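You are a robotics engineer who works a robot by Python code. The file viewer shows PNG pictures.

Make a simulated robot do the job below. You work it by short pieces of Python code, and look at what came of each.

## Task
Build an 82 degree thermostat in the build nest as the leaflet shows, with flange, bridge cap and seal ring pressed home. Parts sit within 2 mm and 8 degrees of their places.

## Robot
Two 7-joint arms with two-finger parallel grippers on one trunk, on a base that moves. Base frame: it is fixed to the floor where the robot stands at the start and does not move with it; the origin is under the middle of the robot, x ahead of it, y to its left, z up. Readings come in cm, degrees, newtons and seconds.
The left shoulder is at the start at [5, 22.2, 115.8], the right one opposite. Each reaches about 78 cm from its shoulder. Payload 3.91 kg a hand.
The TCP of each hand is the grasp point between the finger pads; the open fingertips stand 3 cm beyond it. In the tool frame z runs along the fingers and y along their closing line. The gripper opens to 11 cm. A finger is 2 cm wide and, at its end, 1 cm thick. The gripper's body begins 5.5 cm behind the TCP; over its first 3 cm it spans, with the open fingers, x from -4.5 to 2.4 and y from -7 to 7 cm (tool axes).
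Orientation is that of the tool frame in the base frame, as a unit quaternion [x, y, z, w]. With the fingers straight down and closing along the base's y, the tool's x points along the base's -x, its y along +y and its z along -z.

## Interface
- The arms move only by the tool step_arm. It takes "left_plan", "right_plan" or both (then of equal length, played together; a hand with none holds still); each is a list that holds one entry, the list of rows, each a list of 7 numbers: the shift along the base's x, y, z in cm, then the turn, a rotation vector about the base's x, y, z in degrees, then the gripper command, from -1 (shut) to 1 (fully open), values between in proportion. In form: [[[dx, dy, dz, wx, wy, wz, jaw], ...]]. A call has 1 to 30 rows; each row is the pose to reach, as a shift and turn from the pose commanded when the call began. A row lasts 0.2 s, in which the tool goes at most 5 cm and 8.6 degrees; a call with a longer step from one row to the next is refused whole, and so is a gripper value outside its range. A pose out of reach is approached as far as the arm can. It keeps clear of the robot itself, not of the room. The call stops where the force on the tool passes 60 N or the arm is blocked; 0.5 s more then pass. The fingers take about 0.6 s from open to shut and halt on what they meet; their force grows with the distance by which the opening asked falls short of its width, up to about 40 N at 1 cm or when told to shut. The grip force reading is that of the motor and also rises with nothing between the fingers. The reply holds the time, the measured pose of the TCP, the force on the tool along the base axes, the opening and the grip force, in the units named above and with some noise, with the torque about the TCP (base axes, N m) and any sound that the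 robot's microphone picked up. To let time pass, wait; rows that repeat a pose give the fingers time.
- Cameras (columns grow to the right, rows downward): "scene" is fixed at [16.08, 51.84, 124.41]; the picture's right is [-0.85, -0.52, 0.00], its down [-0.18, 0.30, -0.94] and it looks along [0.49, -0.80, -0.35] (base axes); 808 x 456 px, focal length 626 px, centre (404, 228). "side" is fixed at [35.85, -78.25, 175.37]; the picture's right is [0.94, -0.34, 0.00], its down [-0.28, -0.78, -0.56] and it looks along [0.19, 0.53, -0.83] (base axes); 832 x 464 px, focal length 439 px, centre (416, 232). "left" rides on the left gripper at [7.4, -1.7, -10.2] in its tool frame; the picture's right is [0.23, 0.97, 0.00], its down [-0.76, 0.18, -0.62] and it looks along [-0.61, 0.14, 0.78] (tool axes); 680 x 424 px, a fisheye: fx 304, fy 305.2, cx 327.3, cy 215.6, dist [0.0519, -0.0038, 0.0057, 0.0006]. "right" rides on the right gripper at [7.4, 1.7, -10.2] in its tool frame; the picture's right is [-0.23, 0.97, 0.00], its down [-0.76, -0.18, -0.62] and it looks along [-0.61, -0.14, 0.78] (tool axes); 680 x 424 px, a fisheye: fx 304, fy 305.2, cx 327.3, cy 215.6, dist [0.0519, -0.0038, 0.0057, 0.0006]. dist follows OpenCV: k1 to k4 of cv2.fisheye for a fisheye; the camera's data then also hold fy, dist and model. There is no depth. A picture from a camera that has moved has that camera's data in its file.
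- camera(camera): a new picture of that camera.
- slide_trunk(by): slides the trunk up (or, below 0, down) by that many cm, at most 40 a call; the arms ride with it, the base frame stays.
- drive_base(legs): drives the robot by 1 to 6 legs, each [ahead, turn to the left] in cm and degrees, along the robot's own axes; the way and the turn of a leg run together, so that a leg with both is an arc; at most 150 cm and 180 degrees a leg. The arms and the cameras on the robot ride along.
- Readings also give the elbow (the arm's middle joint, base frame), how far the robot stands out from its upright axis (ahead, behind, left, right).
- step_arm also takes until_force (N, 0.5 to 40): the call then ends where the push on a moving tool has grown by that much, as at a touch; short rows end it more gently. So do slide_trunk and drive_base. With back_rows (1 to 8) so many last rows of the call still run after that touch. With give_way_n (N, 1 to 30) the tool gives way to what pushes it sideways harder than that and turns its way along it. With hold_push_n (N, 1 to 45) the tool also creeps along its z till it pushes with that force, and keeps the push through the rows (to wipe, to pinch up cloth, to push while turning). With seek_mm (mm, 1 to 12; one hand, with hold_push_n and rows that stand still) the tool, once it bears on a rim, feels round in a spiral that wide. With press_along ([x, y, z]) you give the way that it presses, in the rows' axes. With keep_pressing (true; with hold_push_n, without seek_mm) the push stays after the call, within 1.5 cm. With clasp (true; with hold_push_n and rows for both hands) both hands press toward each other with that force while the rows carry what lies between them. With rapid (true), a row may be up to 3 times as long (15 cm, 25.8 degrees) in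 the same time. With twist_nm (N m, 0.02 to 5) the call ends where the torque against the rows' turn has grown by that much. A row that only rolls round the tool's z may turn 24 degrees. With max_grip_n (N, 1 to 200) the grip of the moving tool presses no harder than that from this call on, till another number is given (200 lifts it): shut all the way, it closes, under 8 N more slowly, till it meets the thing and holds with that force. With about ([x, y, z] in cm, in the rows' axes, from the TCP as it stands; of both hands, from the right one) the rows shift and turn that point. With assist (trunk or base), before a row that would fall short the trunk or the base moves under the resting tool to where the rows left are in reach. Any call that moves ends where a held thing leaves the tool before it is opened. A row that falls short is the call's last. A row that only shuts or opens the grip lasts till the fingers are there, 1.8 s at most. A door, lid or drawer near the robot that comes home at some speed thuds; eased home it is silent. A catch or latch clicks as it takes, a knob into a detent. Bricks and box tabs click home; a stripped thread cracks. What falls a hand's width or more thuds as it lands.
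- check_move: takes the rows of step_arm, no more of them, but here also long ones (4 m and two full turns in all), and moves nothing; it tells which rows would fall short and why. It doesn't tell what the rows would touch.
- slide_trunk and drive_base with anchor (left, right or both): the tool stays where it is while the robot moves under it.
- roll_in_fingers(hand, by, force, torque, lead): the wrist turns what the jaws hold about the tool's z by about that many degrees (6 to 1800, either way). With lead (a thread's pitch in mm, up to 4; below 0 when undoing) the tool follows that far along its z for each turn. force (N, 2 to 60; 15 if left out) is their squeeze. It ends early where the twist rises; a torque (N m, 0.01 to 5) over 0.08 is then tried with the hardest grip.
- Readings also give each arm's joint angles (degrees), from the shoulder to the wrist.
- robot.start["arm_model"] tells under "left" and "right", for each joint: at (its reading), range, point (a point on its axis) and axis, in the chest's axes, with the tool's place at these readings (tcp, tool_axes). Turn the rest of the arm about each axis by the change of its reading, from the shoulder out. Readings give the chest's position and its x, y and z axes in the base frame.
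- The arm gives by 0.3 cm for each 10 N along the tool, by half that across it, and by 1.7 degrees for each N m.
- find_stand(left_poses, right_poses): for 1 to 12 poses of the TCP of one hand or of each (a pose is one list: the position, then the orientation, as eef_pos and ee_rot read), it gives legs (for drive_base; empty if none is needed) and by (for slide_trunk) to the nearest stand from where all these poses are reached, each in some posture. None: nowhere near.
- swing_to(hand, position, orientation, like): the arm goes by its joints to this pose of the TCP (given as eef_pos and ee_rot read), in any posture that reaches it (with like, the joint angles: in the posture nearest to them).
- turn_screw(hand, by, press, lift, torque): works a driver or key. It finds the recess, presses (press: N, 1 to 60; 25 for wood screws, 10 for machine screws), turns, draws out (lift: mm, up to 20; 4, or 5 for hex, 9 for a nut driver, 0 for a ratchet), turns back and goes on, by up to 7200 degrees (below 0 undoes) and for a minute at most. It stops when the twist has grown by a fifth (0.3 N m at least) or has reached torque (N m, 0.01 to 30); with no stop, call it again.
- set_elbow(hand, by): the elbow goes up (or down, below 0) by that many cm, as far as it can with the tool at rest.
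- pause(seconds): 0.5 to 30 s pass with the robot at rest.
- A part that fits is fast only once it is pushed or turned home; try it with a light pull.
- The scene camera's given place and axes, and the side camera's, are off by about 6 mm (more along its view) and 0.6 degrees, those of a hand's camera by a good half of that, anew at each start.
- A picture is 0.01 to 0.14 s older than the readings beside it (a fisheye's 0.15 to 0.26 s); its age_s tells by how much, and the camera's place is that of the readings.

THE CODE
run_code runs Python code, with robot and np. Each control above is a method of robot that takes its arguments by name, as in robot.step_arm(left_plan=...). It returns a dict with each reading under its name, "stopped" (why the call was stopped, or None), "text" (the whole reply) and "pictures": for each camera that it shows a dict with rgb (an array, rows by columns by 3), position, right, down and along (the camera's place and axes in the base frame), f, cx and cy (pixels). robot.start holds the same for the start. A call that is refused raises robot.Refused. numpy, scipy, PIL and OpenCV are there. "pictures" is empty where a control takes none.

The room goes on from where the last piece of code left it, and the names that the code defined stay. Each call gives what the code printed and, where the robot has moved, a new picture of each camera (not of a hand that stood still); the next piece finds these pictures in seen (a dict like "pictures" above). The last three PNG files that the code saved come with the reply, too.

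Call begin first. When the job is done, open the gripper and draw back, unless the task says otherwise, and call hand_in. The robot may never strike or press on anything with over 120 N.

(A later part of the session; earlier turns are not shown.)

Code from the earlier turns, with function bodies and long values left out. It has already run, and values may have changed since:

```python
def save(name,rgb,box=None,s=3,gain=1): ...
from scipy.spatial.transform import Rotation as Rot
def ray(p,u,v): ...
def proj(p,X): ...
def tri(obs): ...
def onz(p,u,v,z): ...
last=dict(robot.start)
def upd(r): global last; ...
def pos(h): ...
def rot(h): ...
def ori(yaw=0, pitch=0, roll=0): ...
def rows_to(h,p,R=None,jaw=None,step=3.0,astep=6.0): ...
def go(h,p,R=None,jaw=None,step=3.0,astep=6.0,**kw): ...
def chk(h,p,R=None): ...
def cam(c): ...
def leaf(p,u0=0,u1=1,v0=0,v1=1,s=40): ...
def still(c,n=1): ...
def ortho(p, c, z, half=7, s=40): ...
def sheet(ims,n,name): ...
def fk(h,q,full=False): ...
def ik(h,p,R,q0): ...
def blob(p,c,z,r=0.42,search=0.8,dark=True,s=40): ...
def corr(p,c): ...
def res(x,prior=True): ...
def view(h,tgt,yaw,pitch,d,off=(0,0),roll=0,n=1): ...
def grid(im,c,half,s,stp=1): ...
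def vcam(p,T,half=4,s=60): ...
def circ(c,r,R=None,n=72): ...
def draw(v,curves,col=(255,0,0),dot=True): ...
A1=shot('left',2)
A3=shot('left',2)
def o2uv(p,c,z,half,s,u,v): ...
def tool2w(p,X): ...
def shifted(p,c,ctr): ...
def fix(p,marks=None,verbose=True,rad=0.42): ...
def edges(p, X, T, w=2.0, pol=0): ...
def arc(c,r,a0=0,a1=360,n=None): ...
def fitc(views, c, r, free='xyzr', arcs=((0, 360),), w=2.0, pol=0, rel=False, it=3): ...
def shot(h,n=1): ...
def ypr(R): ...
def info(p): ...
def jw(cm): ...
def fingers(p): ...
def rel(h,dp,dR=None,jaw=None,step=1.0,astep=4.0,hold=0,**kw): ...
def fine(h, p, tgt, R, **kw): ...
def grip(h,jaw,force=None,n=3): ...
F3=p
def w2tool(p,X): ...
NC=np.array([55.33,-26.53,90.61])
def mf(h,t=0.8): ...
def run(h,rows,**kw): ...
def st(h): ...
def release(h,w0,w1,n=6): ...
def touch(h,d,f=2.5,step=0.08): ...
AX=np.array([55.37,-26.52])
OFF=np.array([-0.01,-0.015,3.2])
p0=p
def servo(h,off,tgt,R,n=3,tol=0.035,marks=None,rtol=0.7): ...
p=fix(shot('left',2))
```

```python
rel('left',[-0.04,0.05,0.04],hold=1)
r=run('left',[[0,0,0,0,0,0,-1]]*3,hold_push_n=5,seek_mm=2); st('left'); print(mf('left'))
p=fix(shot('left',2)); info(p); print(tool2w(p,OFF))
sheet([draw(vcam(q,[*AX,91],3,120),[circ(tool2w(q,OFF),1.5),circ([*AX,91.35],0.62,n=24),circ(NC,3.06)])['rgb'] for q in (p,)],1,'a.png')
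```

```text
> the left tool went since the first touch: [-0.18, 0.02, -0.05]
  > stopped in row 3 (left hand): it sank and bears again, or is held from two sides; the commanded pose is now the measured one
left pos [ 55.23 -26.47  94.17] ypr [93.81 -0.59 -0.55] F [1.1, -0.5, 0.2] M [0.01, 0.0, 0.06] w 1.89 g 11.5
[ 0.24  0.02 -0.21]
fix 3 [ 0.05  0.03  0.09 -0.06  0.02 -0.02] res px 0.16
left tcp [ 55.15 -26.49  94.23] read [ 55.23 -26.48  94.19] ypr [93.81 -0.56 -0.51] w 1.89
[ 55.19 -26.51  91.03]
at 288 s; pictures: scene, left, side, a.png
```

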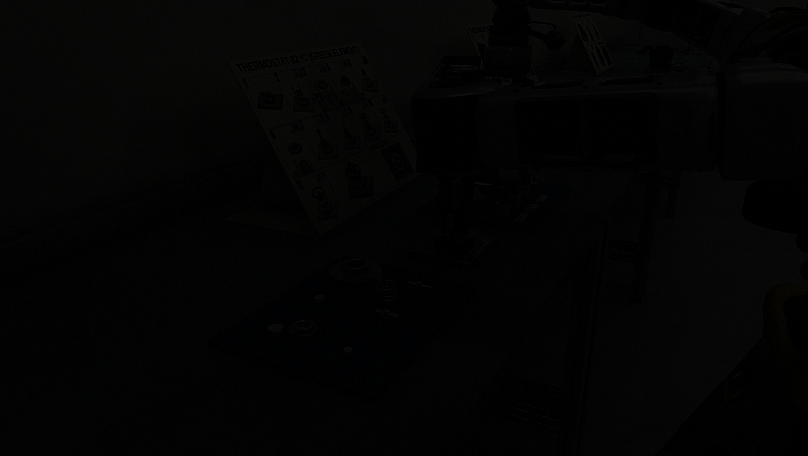

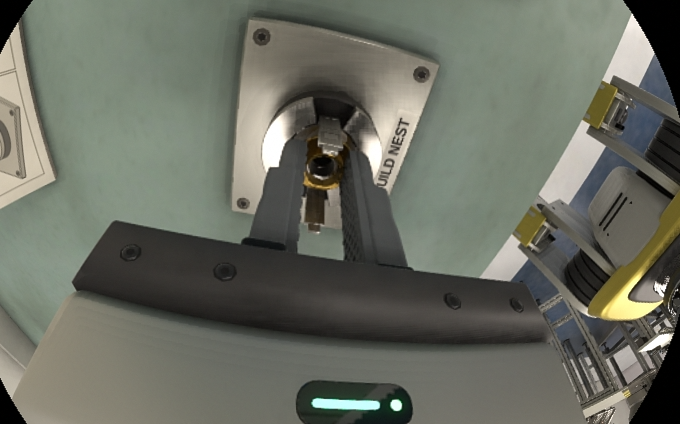

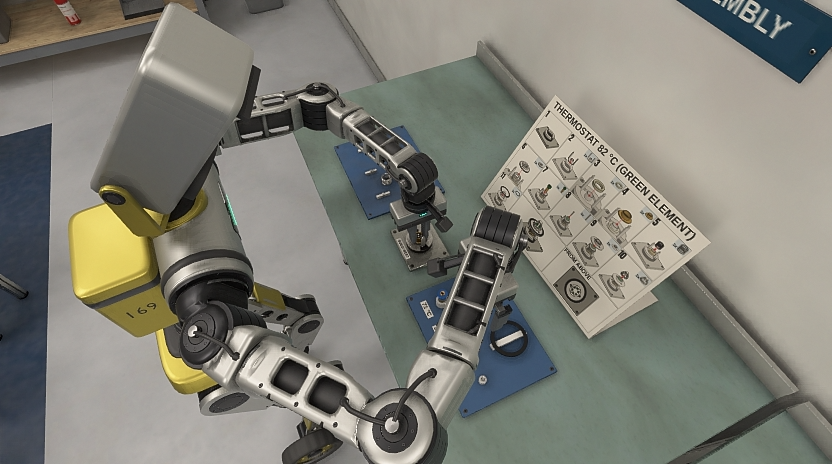

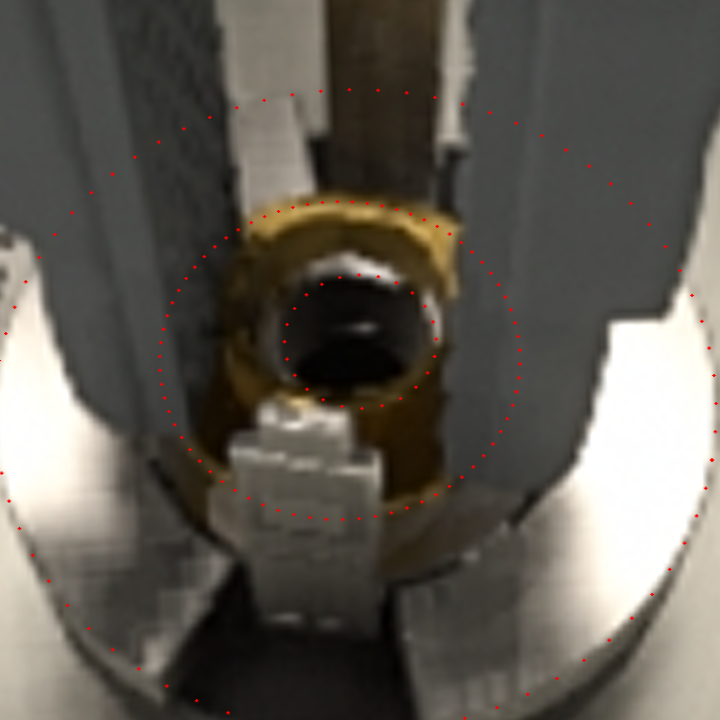

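```python
rel('left',[0.13,0.0,0.03],hold=1); print(mf('left'))
p=fix(shot('left')); print(tool2w(p,OFF))
release('left',1.8,2.9)
rel('left',[0,0,5],step=0.6)
go('left',(*AX,100),ori(93.8),step=1,jaw=jw(8))
N1=fix(shot('left',2))
go('left',(*AX,100),ori(48),step=1,astep=4); N2=fix(shot('left',2))
go('left',(*AX,100),ori(3.8),step=1,astep=4); N3=fix(shot('left',2))
x,e,n=fitc([N1,N2,N3],[*AX,91.0],1.48,arcs=((110,250),),rel=True); print(x,e,n)
def legs(c,yaw,z0=90.1):
    R=Rot.from_euler('z',yaw,degrees=True); out=[]
    for s_ in (1,-1):
        out.append(R.apply([[-.5,2.04*s_,0],[-.5,2.04*s_,3.35],[-.28,2.04*s_,3.35],[-.28,2.04*s_,3.95],[.28,2.04*s_,3.95],[.28,2.04*s_,3.35],[.5,2.04*s_,3.35],[.5,2.04*s_,0]])+[c[0],c[1],z0])
    return out
vs=[vcam(p,[*AX,91.8],3.3,80) for p in (N1,N2,N3)]
sheet([v['rgb'].copy() for v in vs]+[draw(draw(v,[circ(x[:3],x[3],n=24)]),legs(NC,3.8),dot=False)['rgb'] for v in vs],3,'a.png')
```

```text
[-0.12  0.13 -0.38]
fix 3 [-0.15  0.05  0.03 -0.01  0.03  0.07] res px 0.15
[ 55.34 -26.53  91.11]
left pos [ 55.4  -26.37  94.29] ypr [93.81 -0.58 -0.39] F [-0.5, -0.3, 0.1] M [0.01, -0.05, -0.01] w 2.86 g 0.1
fix 4 [-0.1   0.02  0.09 -0.02  0.06 -0.02] res px 0.1
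fix 4 [-0.03 -0.   -0.04 -0.03 -0.04  0.02] res px 0.11
fix 4 [ 0.06 -0.05 -0.03  0.02 -0.03 -0.01] res px 0.11
[ 55.43 -26.51  90.73   1.73] 0.31 65
at 302 s; pictures: scene, left, side, a.png
```

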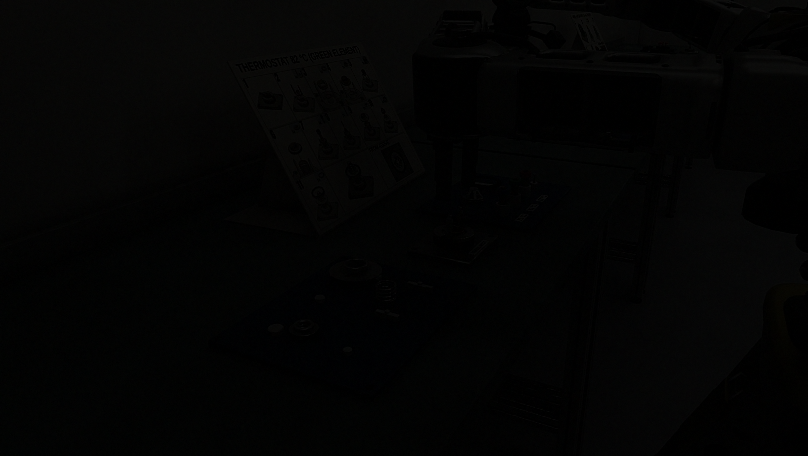

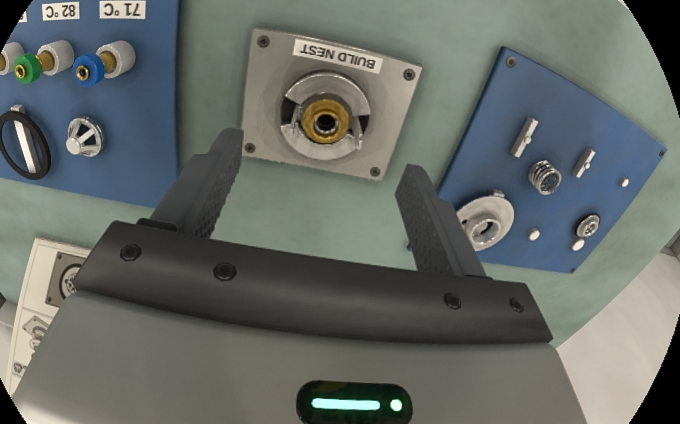

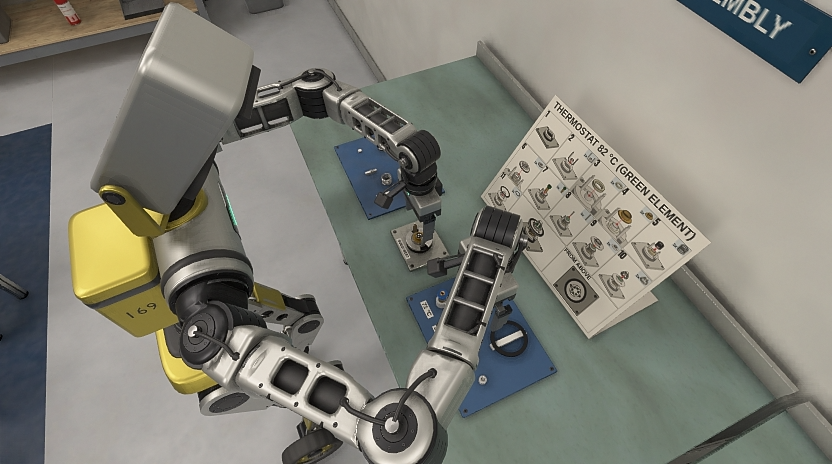

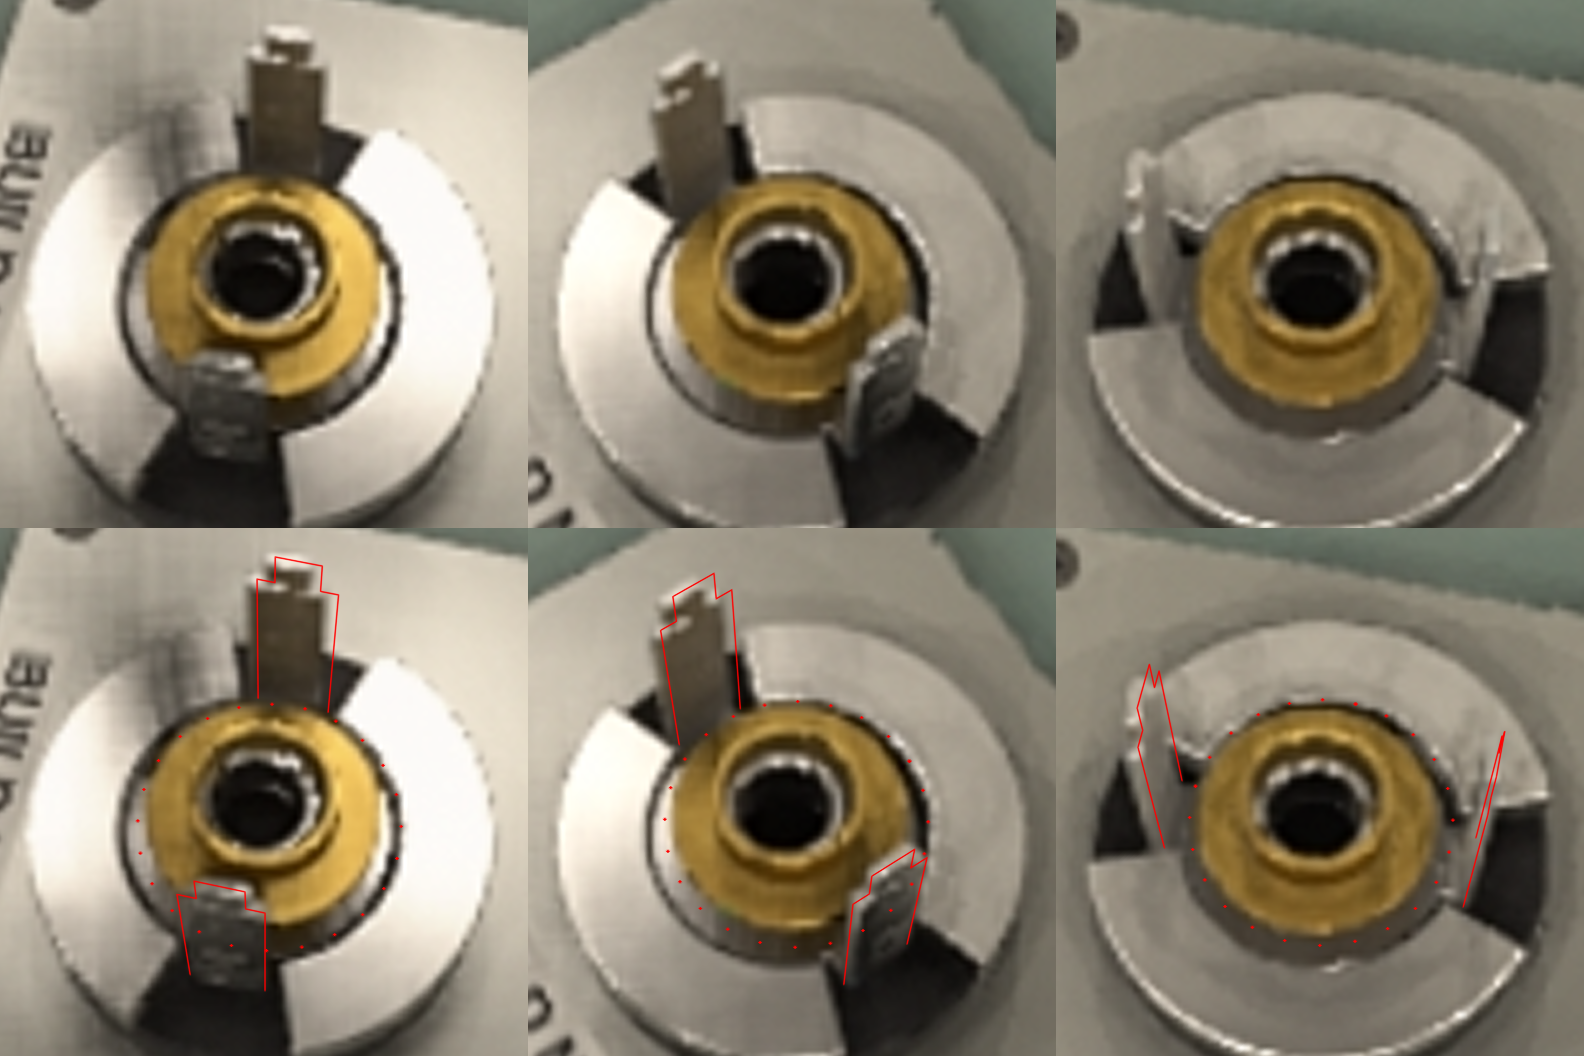

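```python
def yel(p):
    q=dict(p); I=p['rgb'].astype(float); g=np.clip((I[...,0]-I[...,2])*2,0,255); q['rgb']=np.stack([g,g,g],-1); return q
x,e,n=fitc([yel(p) for p in (N1,N2,N3)],[*AX,91.0],1.5,arcs=((40,320),),rel=True,pol=-1); print('seat',x,e,n)
go('left',(54.5,-15,102),ori(3.8),step=1.5,jaw=jw(4.0))
go('left',(54.13,-5.99,100),ori(3.8),step=1.5)
G1=shot('left',2); info(G1)
fine('left',G1,[54.13,-5.99,94.6],ori(3.8),step=0.6,until_force=3)
G2=shot('left',2); info(G2)
vs=[vcam(p,(54.13,-5.99,90),2.6,110) for p in (G1,G2,A3)]
sheet([v['rgb'].copy() for v in vs]+[draw(v,[circ([54.13,-5.99,90.55],1.18,n=36),circ([54.13,-5.99,88.9],1.18,n=36)])['rgb'] for v in vs],3,'a.png')
```

```text
seat [ 55.35 -26.48  91.01   1.53] 0.13 132
left tcp [ 54.09  -6.11 100.01] read [54.13 -5.97 99.99] ypr [ 3.79 -0.17  0.37] w 4.41
left tcp [54.11 -5.95 94.55] read [54.07 -5.92 94.53] ypr [ 3.8  -0.04  0.  ] w 4.43
at 311 s; pictures: scene, left, side, a.png
```

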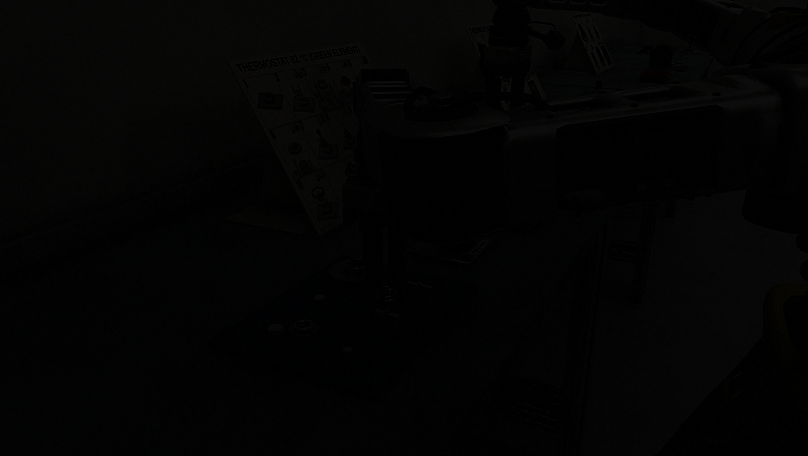

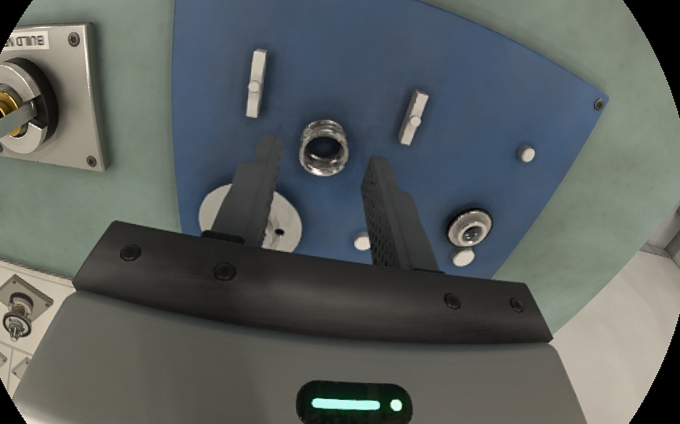

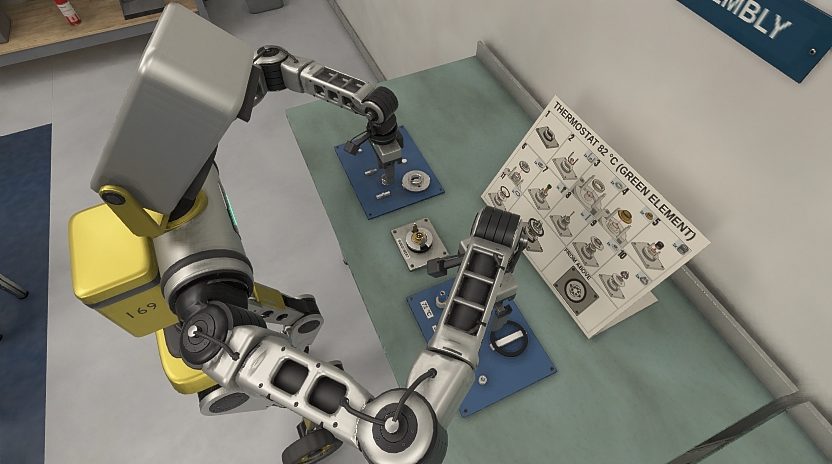

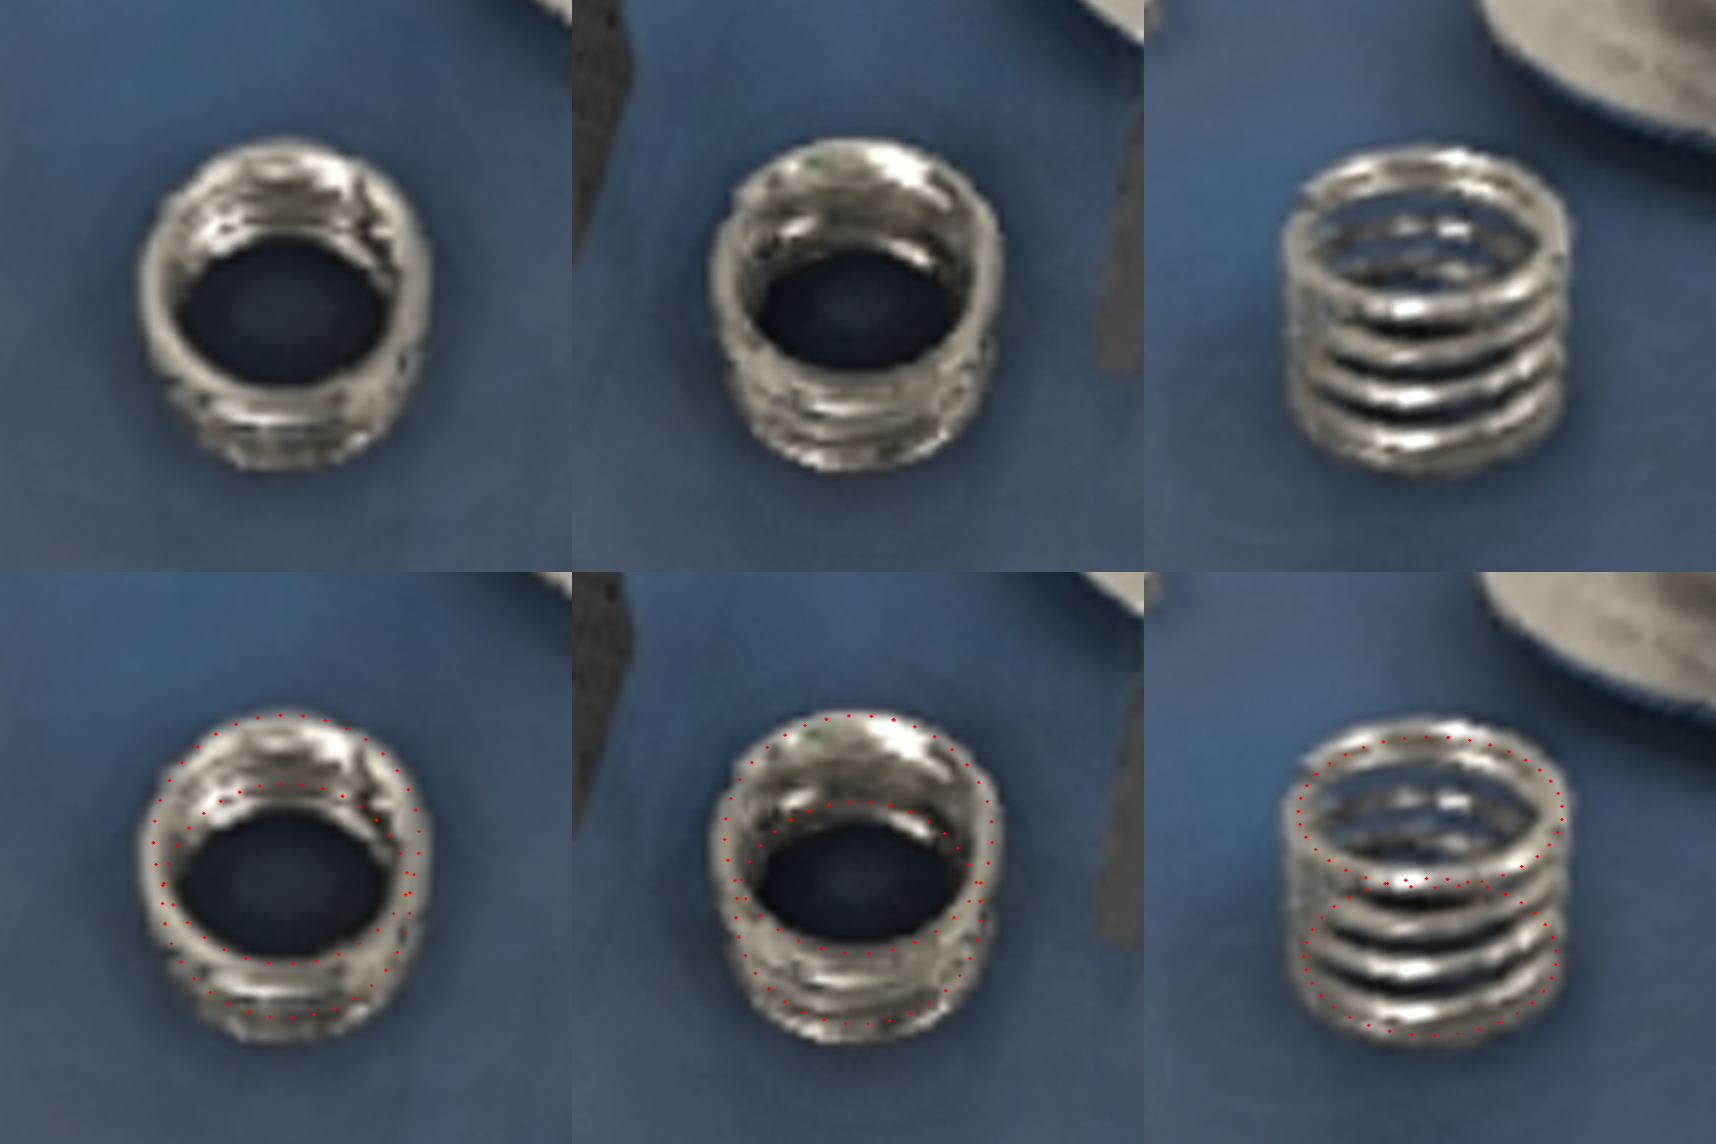

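```python
fine('left',G2,[54.07,-5.99,92.25],ori(3.8),step=0.3,until_force=3)
G3=shot('left',2); info(G3)
grip('left',-1,10)
rel('left',[0,0,3],step=0.4); G4=shot('left',2); st('left')
zb=G3['tcp'][2]-88.75; print(zb)
vs=[vcam(p,tool2w(p,[0,0,2.5]),2.6,120) for p in (G3,G4)]
sheet([v['rgb'].copy() for v in vs]+[draw(v,[circ(tool2w(p,[0,0,zb-1.8]),1.2,n=36),circ(tool2w(p,[0,0,zb-.12]),1.2,n=36)])['rgb'] for v,p in zip(vs,(G3,G4))],2,'a.png')
```

```text
left tcp [54.2  -5.93 92.29] read [54.19 -5.95 92.25] ypr [ 3.71 -0.13  0.11] w 4.03
left pos [54.19 -5.94 92.25] ypr [ 3.67 -0.11  0.12] F [-0.6, -0.5, -0.8] M [0.01, -0.01, 0.02] w 2.52 g 10.6
left pos [54.13 -5.86 95.3 ] ypr [ 3.67 -0.11  0.12] F [-1.0, 0.5, 0.3] M [-0.01, 0.0, 0.01] w 2.52 g 10.3
3.5366256051393776
at 318 s; pictures: scene, left, side, a.png
```

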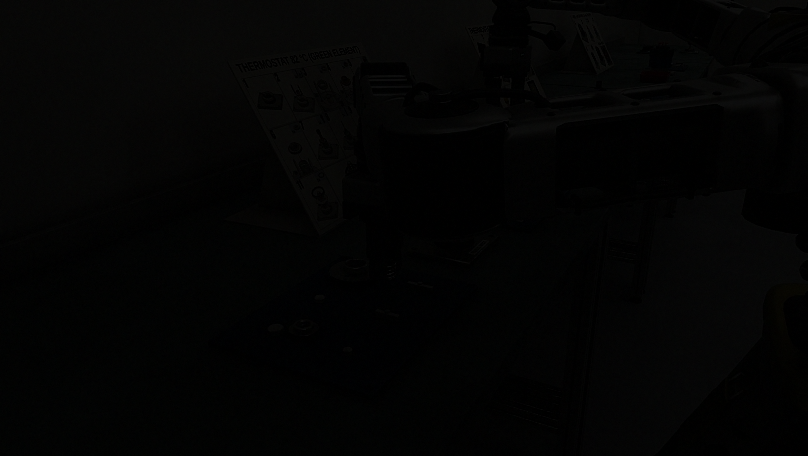

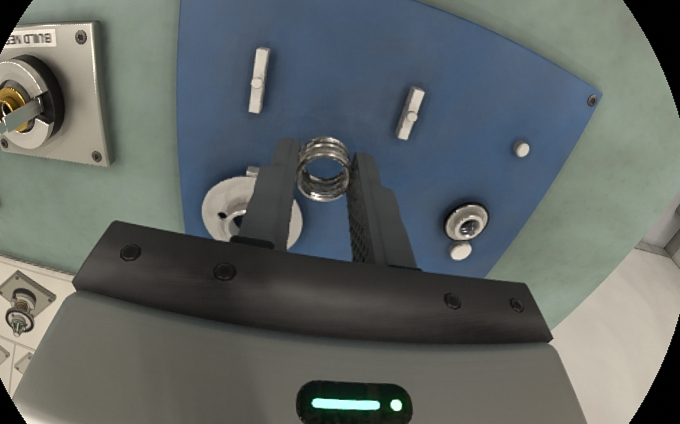

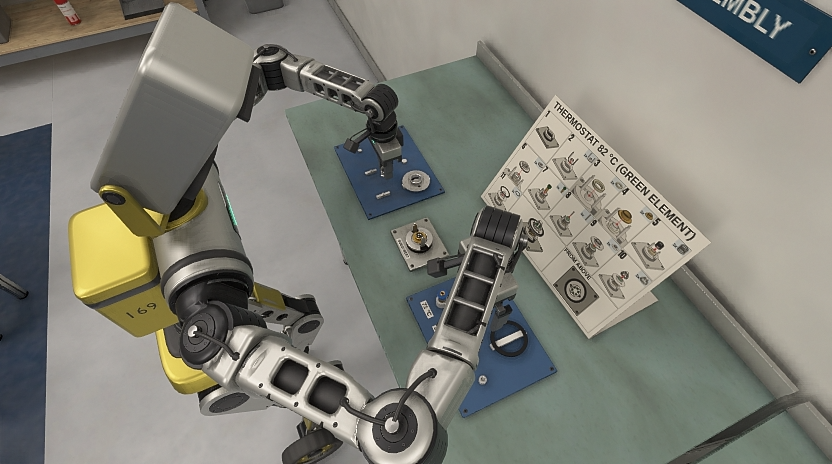

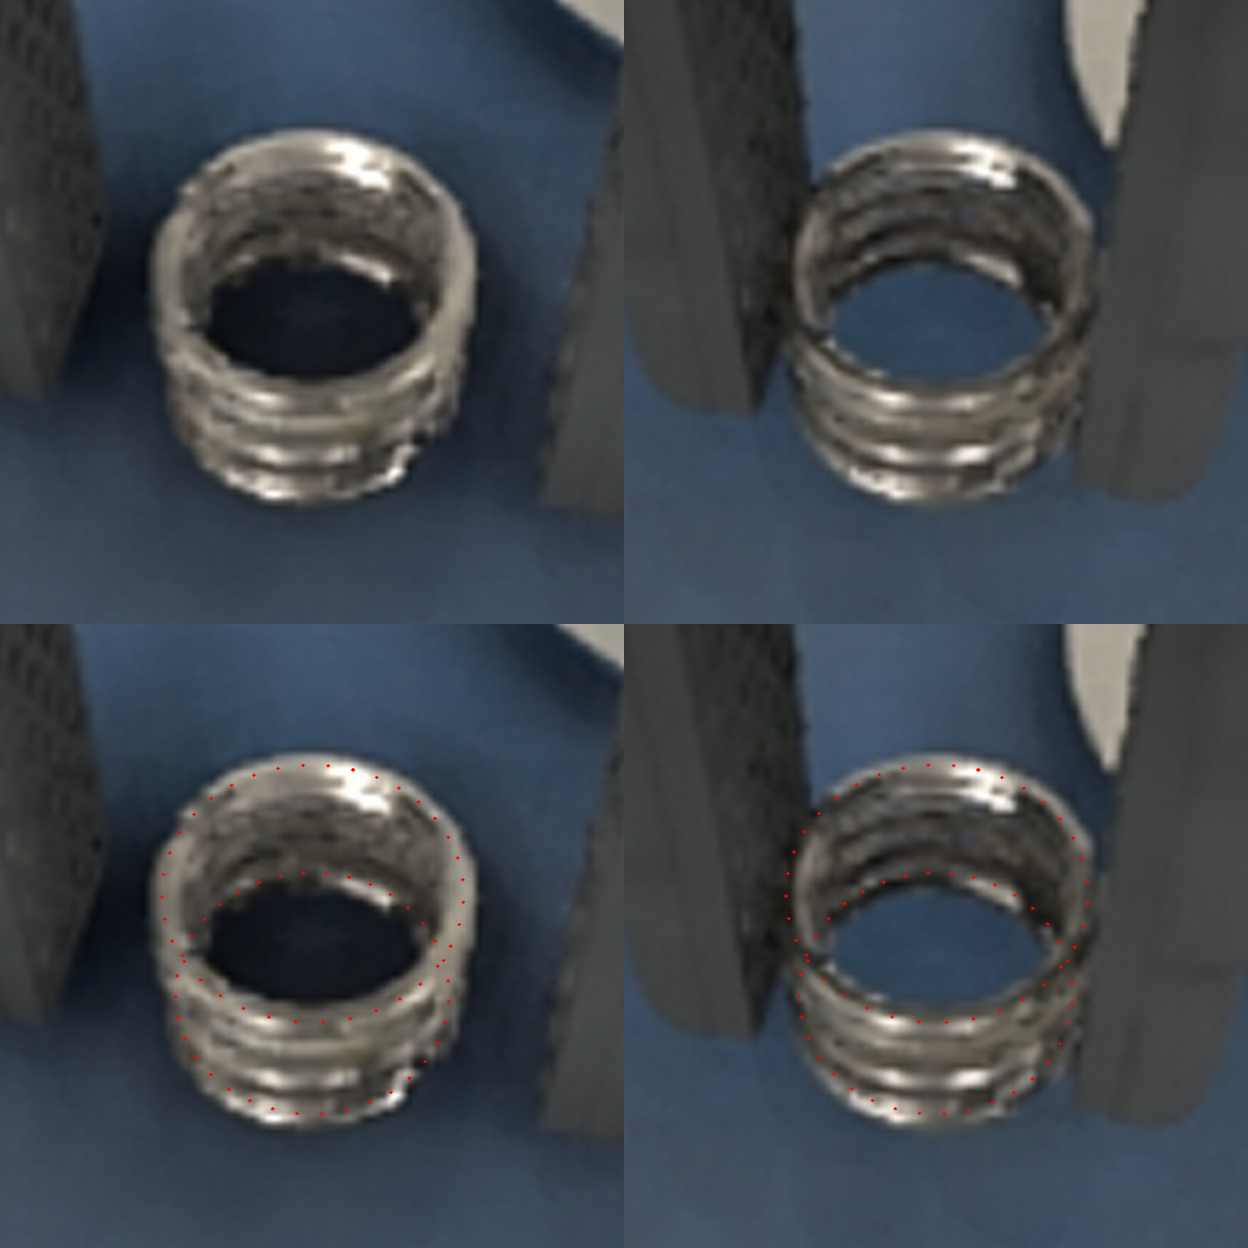

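```python
OFF=np.array([0.0,-0.03,3.53]); AX=np.array([55.35,-26.49])
rel('left',[0,0,7],step=1.0)
go('left',(55,-16,102.5),ori(50),step=1.5,astep=4)
go('left',(*AX,101),ori(93.8),step=1.2,astep=4)
go('left',(*AX,98.4),ori(93.8),step=0.6,until_force=3)
p=servo('left',OFF,[*AX,94.8],ori(93.8),n=1,tol=0.1); p0=p
rel('left',[0,0,-2.6],step=0.3,until_force=3)
p=servo('left',OFF,[*AX,92.2],ori(93.8),tol=0.045); p1=p
rel('left',[0.0,0.0,-1.5],step=0.08,until_force=2.5); print(mf('left'))
p=fix(shot('left',2)); info(p); print(tool2w(p,OFF))
sheet([draw(vcam(q,[*AX,92],3.5,100),[circ(tool2w(q,OFF-[0,0,1.8]),1.2,n=36),circ(NC,3.06)])['rgb'] for q in (p1,p)],2,'a.png')
```

```text
fix 2 [-0.09  0.04  0.04  0.    0.03 -0.03] res px 0.03
  err [ 0.12 -0.04 -0.15] rot [-0.08 -0.18 -0.26]
fix 2 [-0.04  0.07  0.01  0.02  0.02 -0.05] res px 0.04
  err [0.   0.   0.05] rot [-0.07 -0.   -0.25]
fix 2 [-0.07 -0.04  0.08 -0.03  0.03 -0.12] res px 0.09
  err [-0.02 -0.09  0.03] rot [-0.02 -0.05 -0.19]
fix 2 [-0.13  0.14  0.12  0.01  0.04 -0.09] res px 0.07
  err [0.02 0.06 0.04] rot [ 0.06 -0.08 -0.27]
fix 2 [ 0.01  0.07  0.03  0.01  0.01 -0.1 ] res px 0.07
  err [-0.07  0.    0.03] rot [-0.1  -0.09 -0.28]
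fix 2 [-0.04 -0.07 -0.   -0.02  0.02 -0.07] res px 0.04
  err [ 0.07 -0.04 -0.07] rot [ 0.04 -0.02 -0.29]
  > stopped in row 10 (left hand): the force on the tool changed by as much as was asked; the commanded pose now lies on the row's line, as far along as the tool got
[-0.08  0.09  0.34]
fix 2 [-0.07 -0.1  -0.02 -0.02  0.03 -0.12] res px 0.07
left tcp [ 55.2  -26.52  95.3 ] read [ 55.25 -26.67  95.26] ypr [94.   -0.03  0.03] w 2.52
[ 55.23 -26.52  91.77]
at 339 s; pictures: scene, left, side, a.png
```

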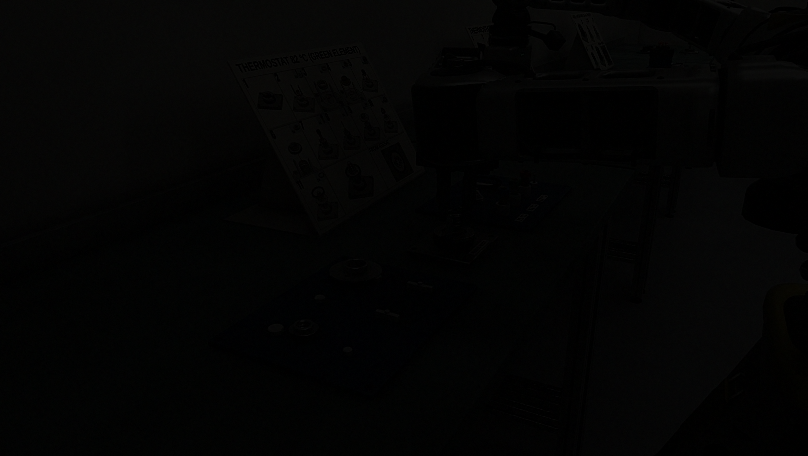

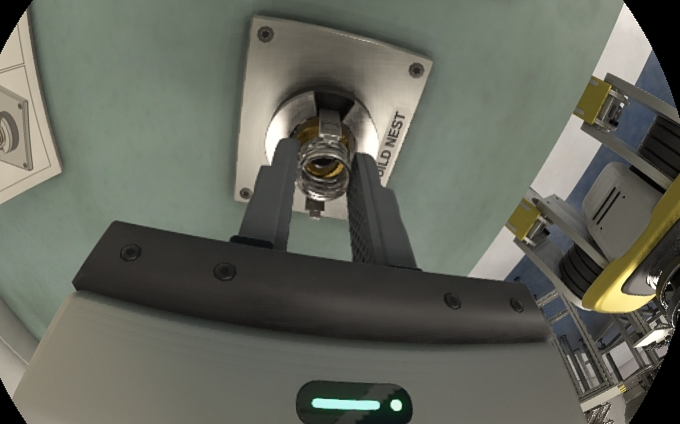

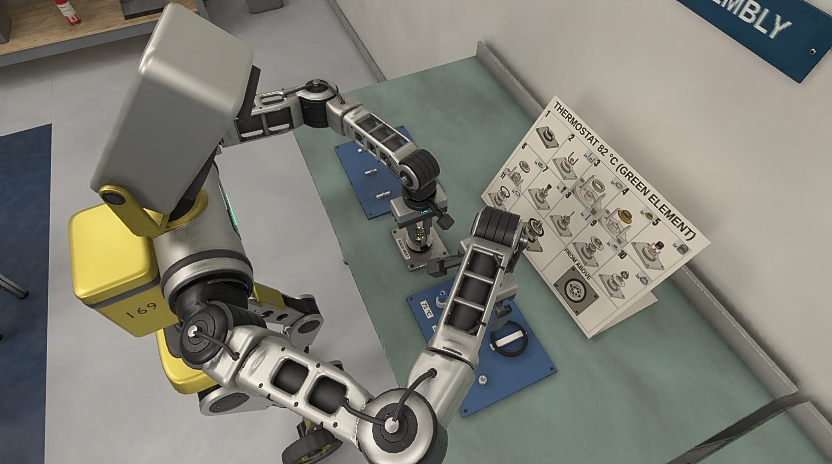

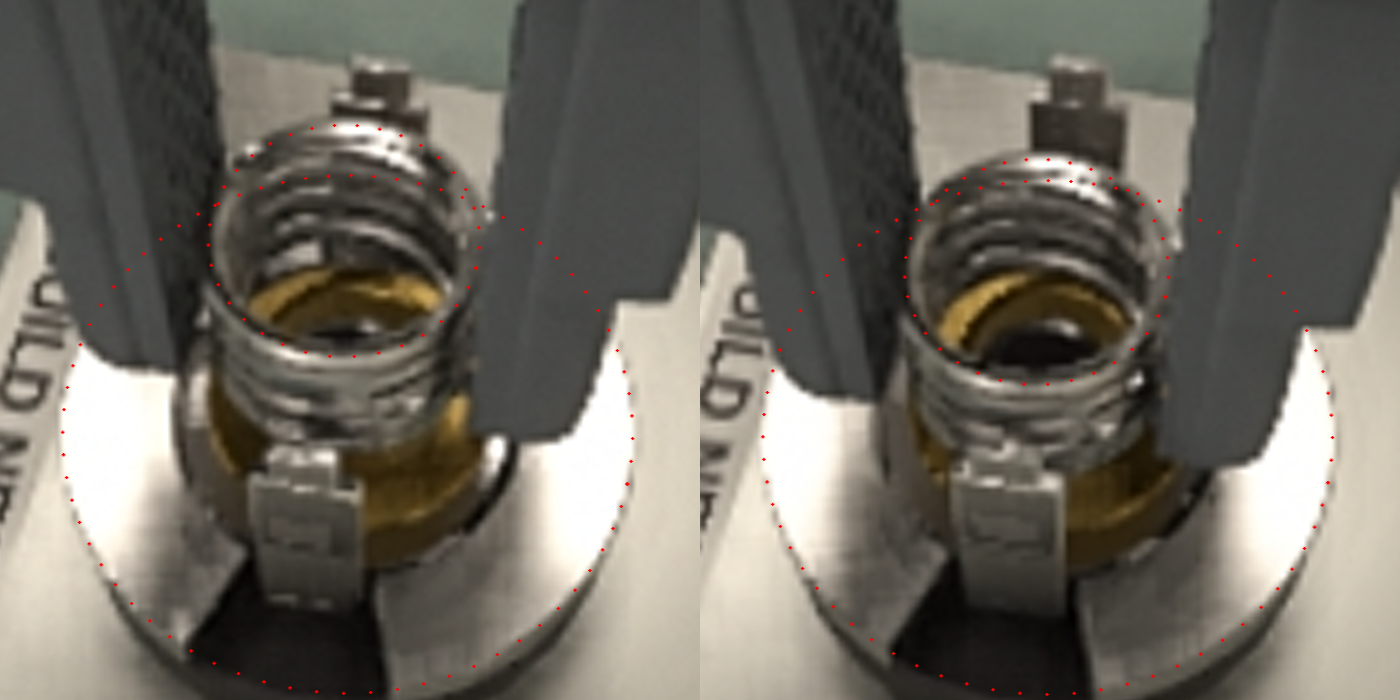

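```python
def insert(h,off,xy,z_ok,z_end,es=None,tries=5,f=2.5,up=0.15,marks=None):
    # es: errors seen so far, in terms of the present commanded pose
    es=list(es or [])
    for k in range(tries):
        p=fix(shot(h),marks,verbose=False); X=tool2w(p,off); es.append(np.array(xy)-X[:2])
        print(' at',X,'err',es[-1],'F',last[h+'_mean force'])
        if X[2]<z_ok: return p,es,True
        if k==tries-1: break
        d=np.mean(es,0); u=up if (k>0 or last.get('touched')) else 0
        last['touched']=False
        if u or np.linalg.norm(d)>0.02:
            rel(h,[d[0],d[1],u],hold=1); es=[e-d for e in es]
            p=fix(shot(h),marks,verbose=False); X=tool2w(p,off); es.append(np.array(xy)-X[:2])
        dz=z_end-0.3-X[2]
        r=rel(h,[0,0,dz],step=0.07,until_force=f)
    return p,es,False
last['touched']=True
p,es,ok=insert('left',OFF,AX,91.3,91.03,es=[np.array(e) for e in [(0.07,-0.04),(0,0),(0.07,0),(0.05,-0.06)]])
print(ok,es)
sheet([draw(vcam(q,[*AX,92],3.5,100),[circ(tool2w(q,OFF-[0,0,1.8]),1.2,n=36),circ(NC,3.06)])['rgb'] for q in (p,)],1,'a.png')
```

```text
at [ 55.2  -26.52  91.75] err [0.15 0.03] F [-0.13, -0.05, 0.0]
  > stopped in row 16 (left hand): the force on the tool changed by as much as was asked; the commanded pose now lies on the row's line, as far along as the tool got
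 at [ 55.34 -26.44  91.06] err [ 0.01 -0.05] F [-0.3, 0.36, 0.18]
True [array([ 0.  , -0.03]), array([-0.07,  0.01]), array([0.  , 0.01]), array([-0.02, -0.05]), array([0.08, 0.04]), array([-0.06,  0.05]), array([ 0.01, -0.05])]
at 345 s; pictures: scene, left, side, a.png
```

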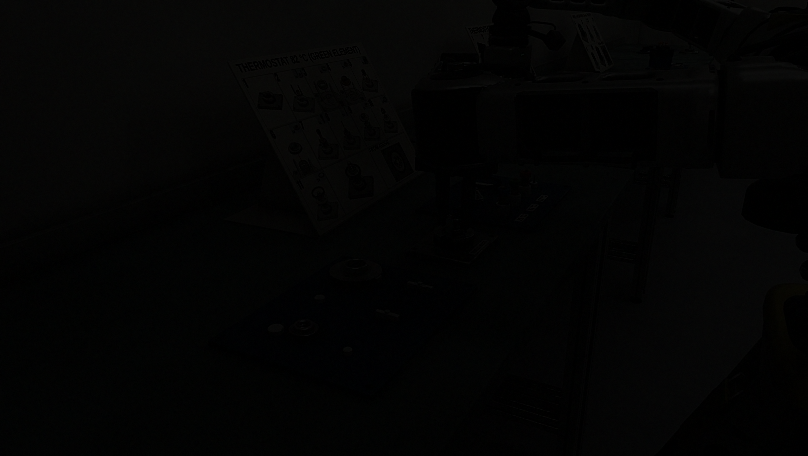

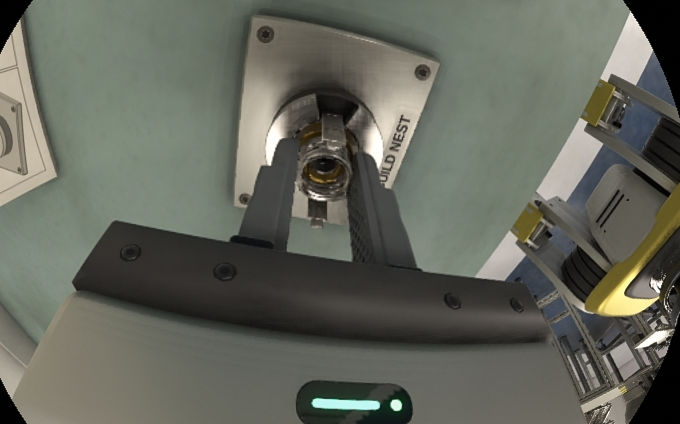

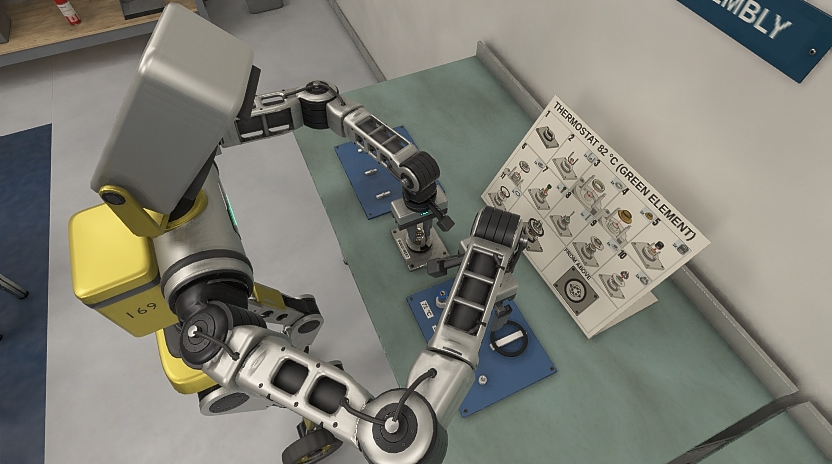

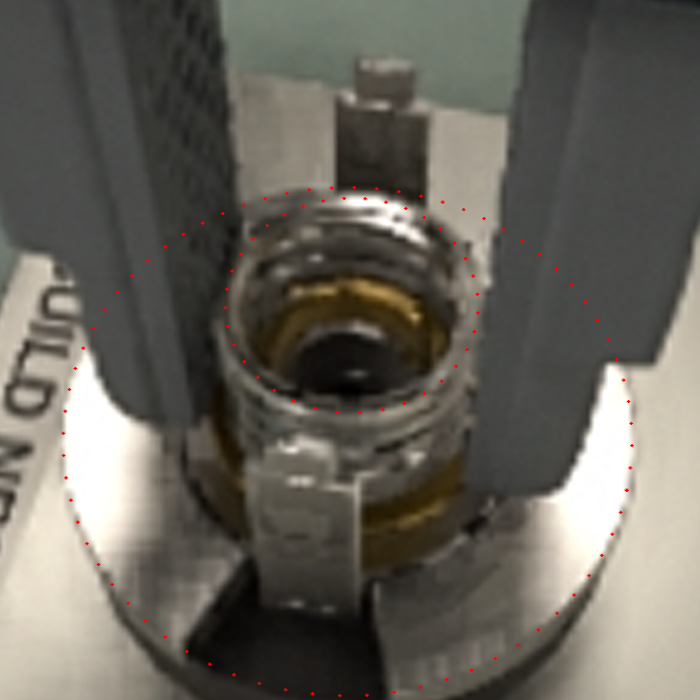

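```python
release('left',2.45,3.6)
rel('left',[0,0,5.5],step=0.6)
N1=fix(shot('left',2))
go('left',(*AX,101),ori(20),step=1,astep=4,jaw=jw(6)); N2=fix(shot('left',2))
vs=[vcam(p,[*AX,92],3.3,100) for p in (N1,N2)]
sheet([draw(v,[circ([*AX,92.85],1.2,n=36)])['rgb'] for v in vs],2,'a.png')
go('left',(56,-12,103),ori(20),step=1.5,jaw=jw(3.0))
go('left',(57.25,5.95,100),ori(25),step=1.5)
G1=shot('left',2); info(G1)
fine('left',G1,[57.25,5.95,94.0],ori(25),step=0.6,until_force=3)
G2=shot('left',2); info(G2)
vs=[vcam(p,(57.25,5.95,89.3),2.6,110) for p in (G1,G2,A1,F3)]
sheet([v['rgb'].copy() for v in vs],2,'b.png')
```

```text
left pos [ 55.39 -26.31  94.48] ypr [94.05 -0.08  0.08] F [-0.5, -0.5, 0.6] M [0.03, 0.02, 0.01] w 3.63 g 0.0
fix 2 [-0.02  0.1   0.06  0.03  0.01 -0.  ] res px 0.04
fix 4 [ 0.03  0.    0.13  0.02 -0.04  0.01] res px 0.08
left tcp [57.25  5.93 99.92] read [57.28  5.94 99.93] ypr [24.55 -0.36 -0.  ] w 3.0
left tcp [57.22  6.01 94.04] read [57.26  6.09 94.07] ypr [25.09  0.06  0.17] w 3.0
at 364 s; pictures: scene, left, side, a.png, b.png
```

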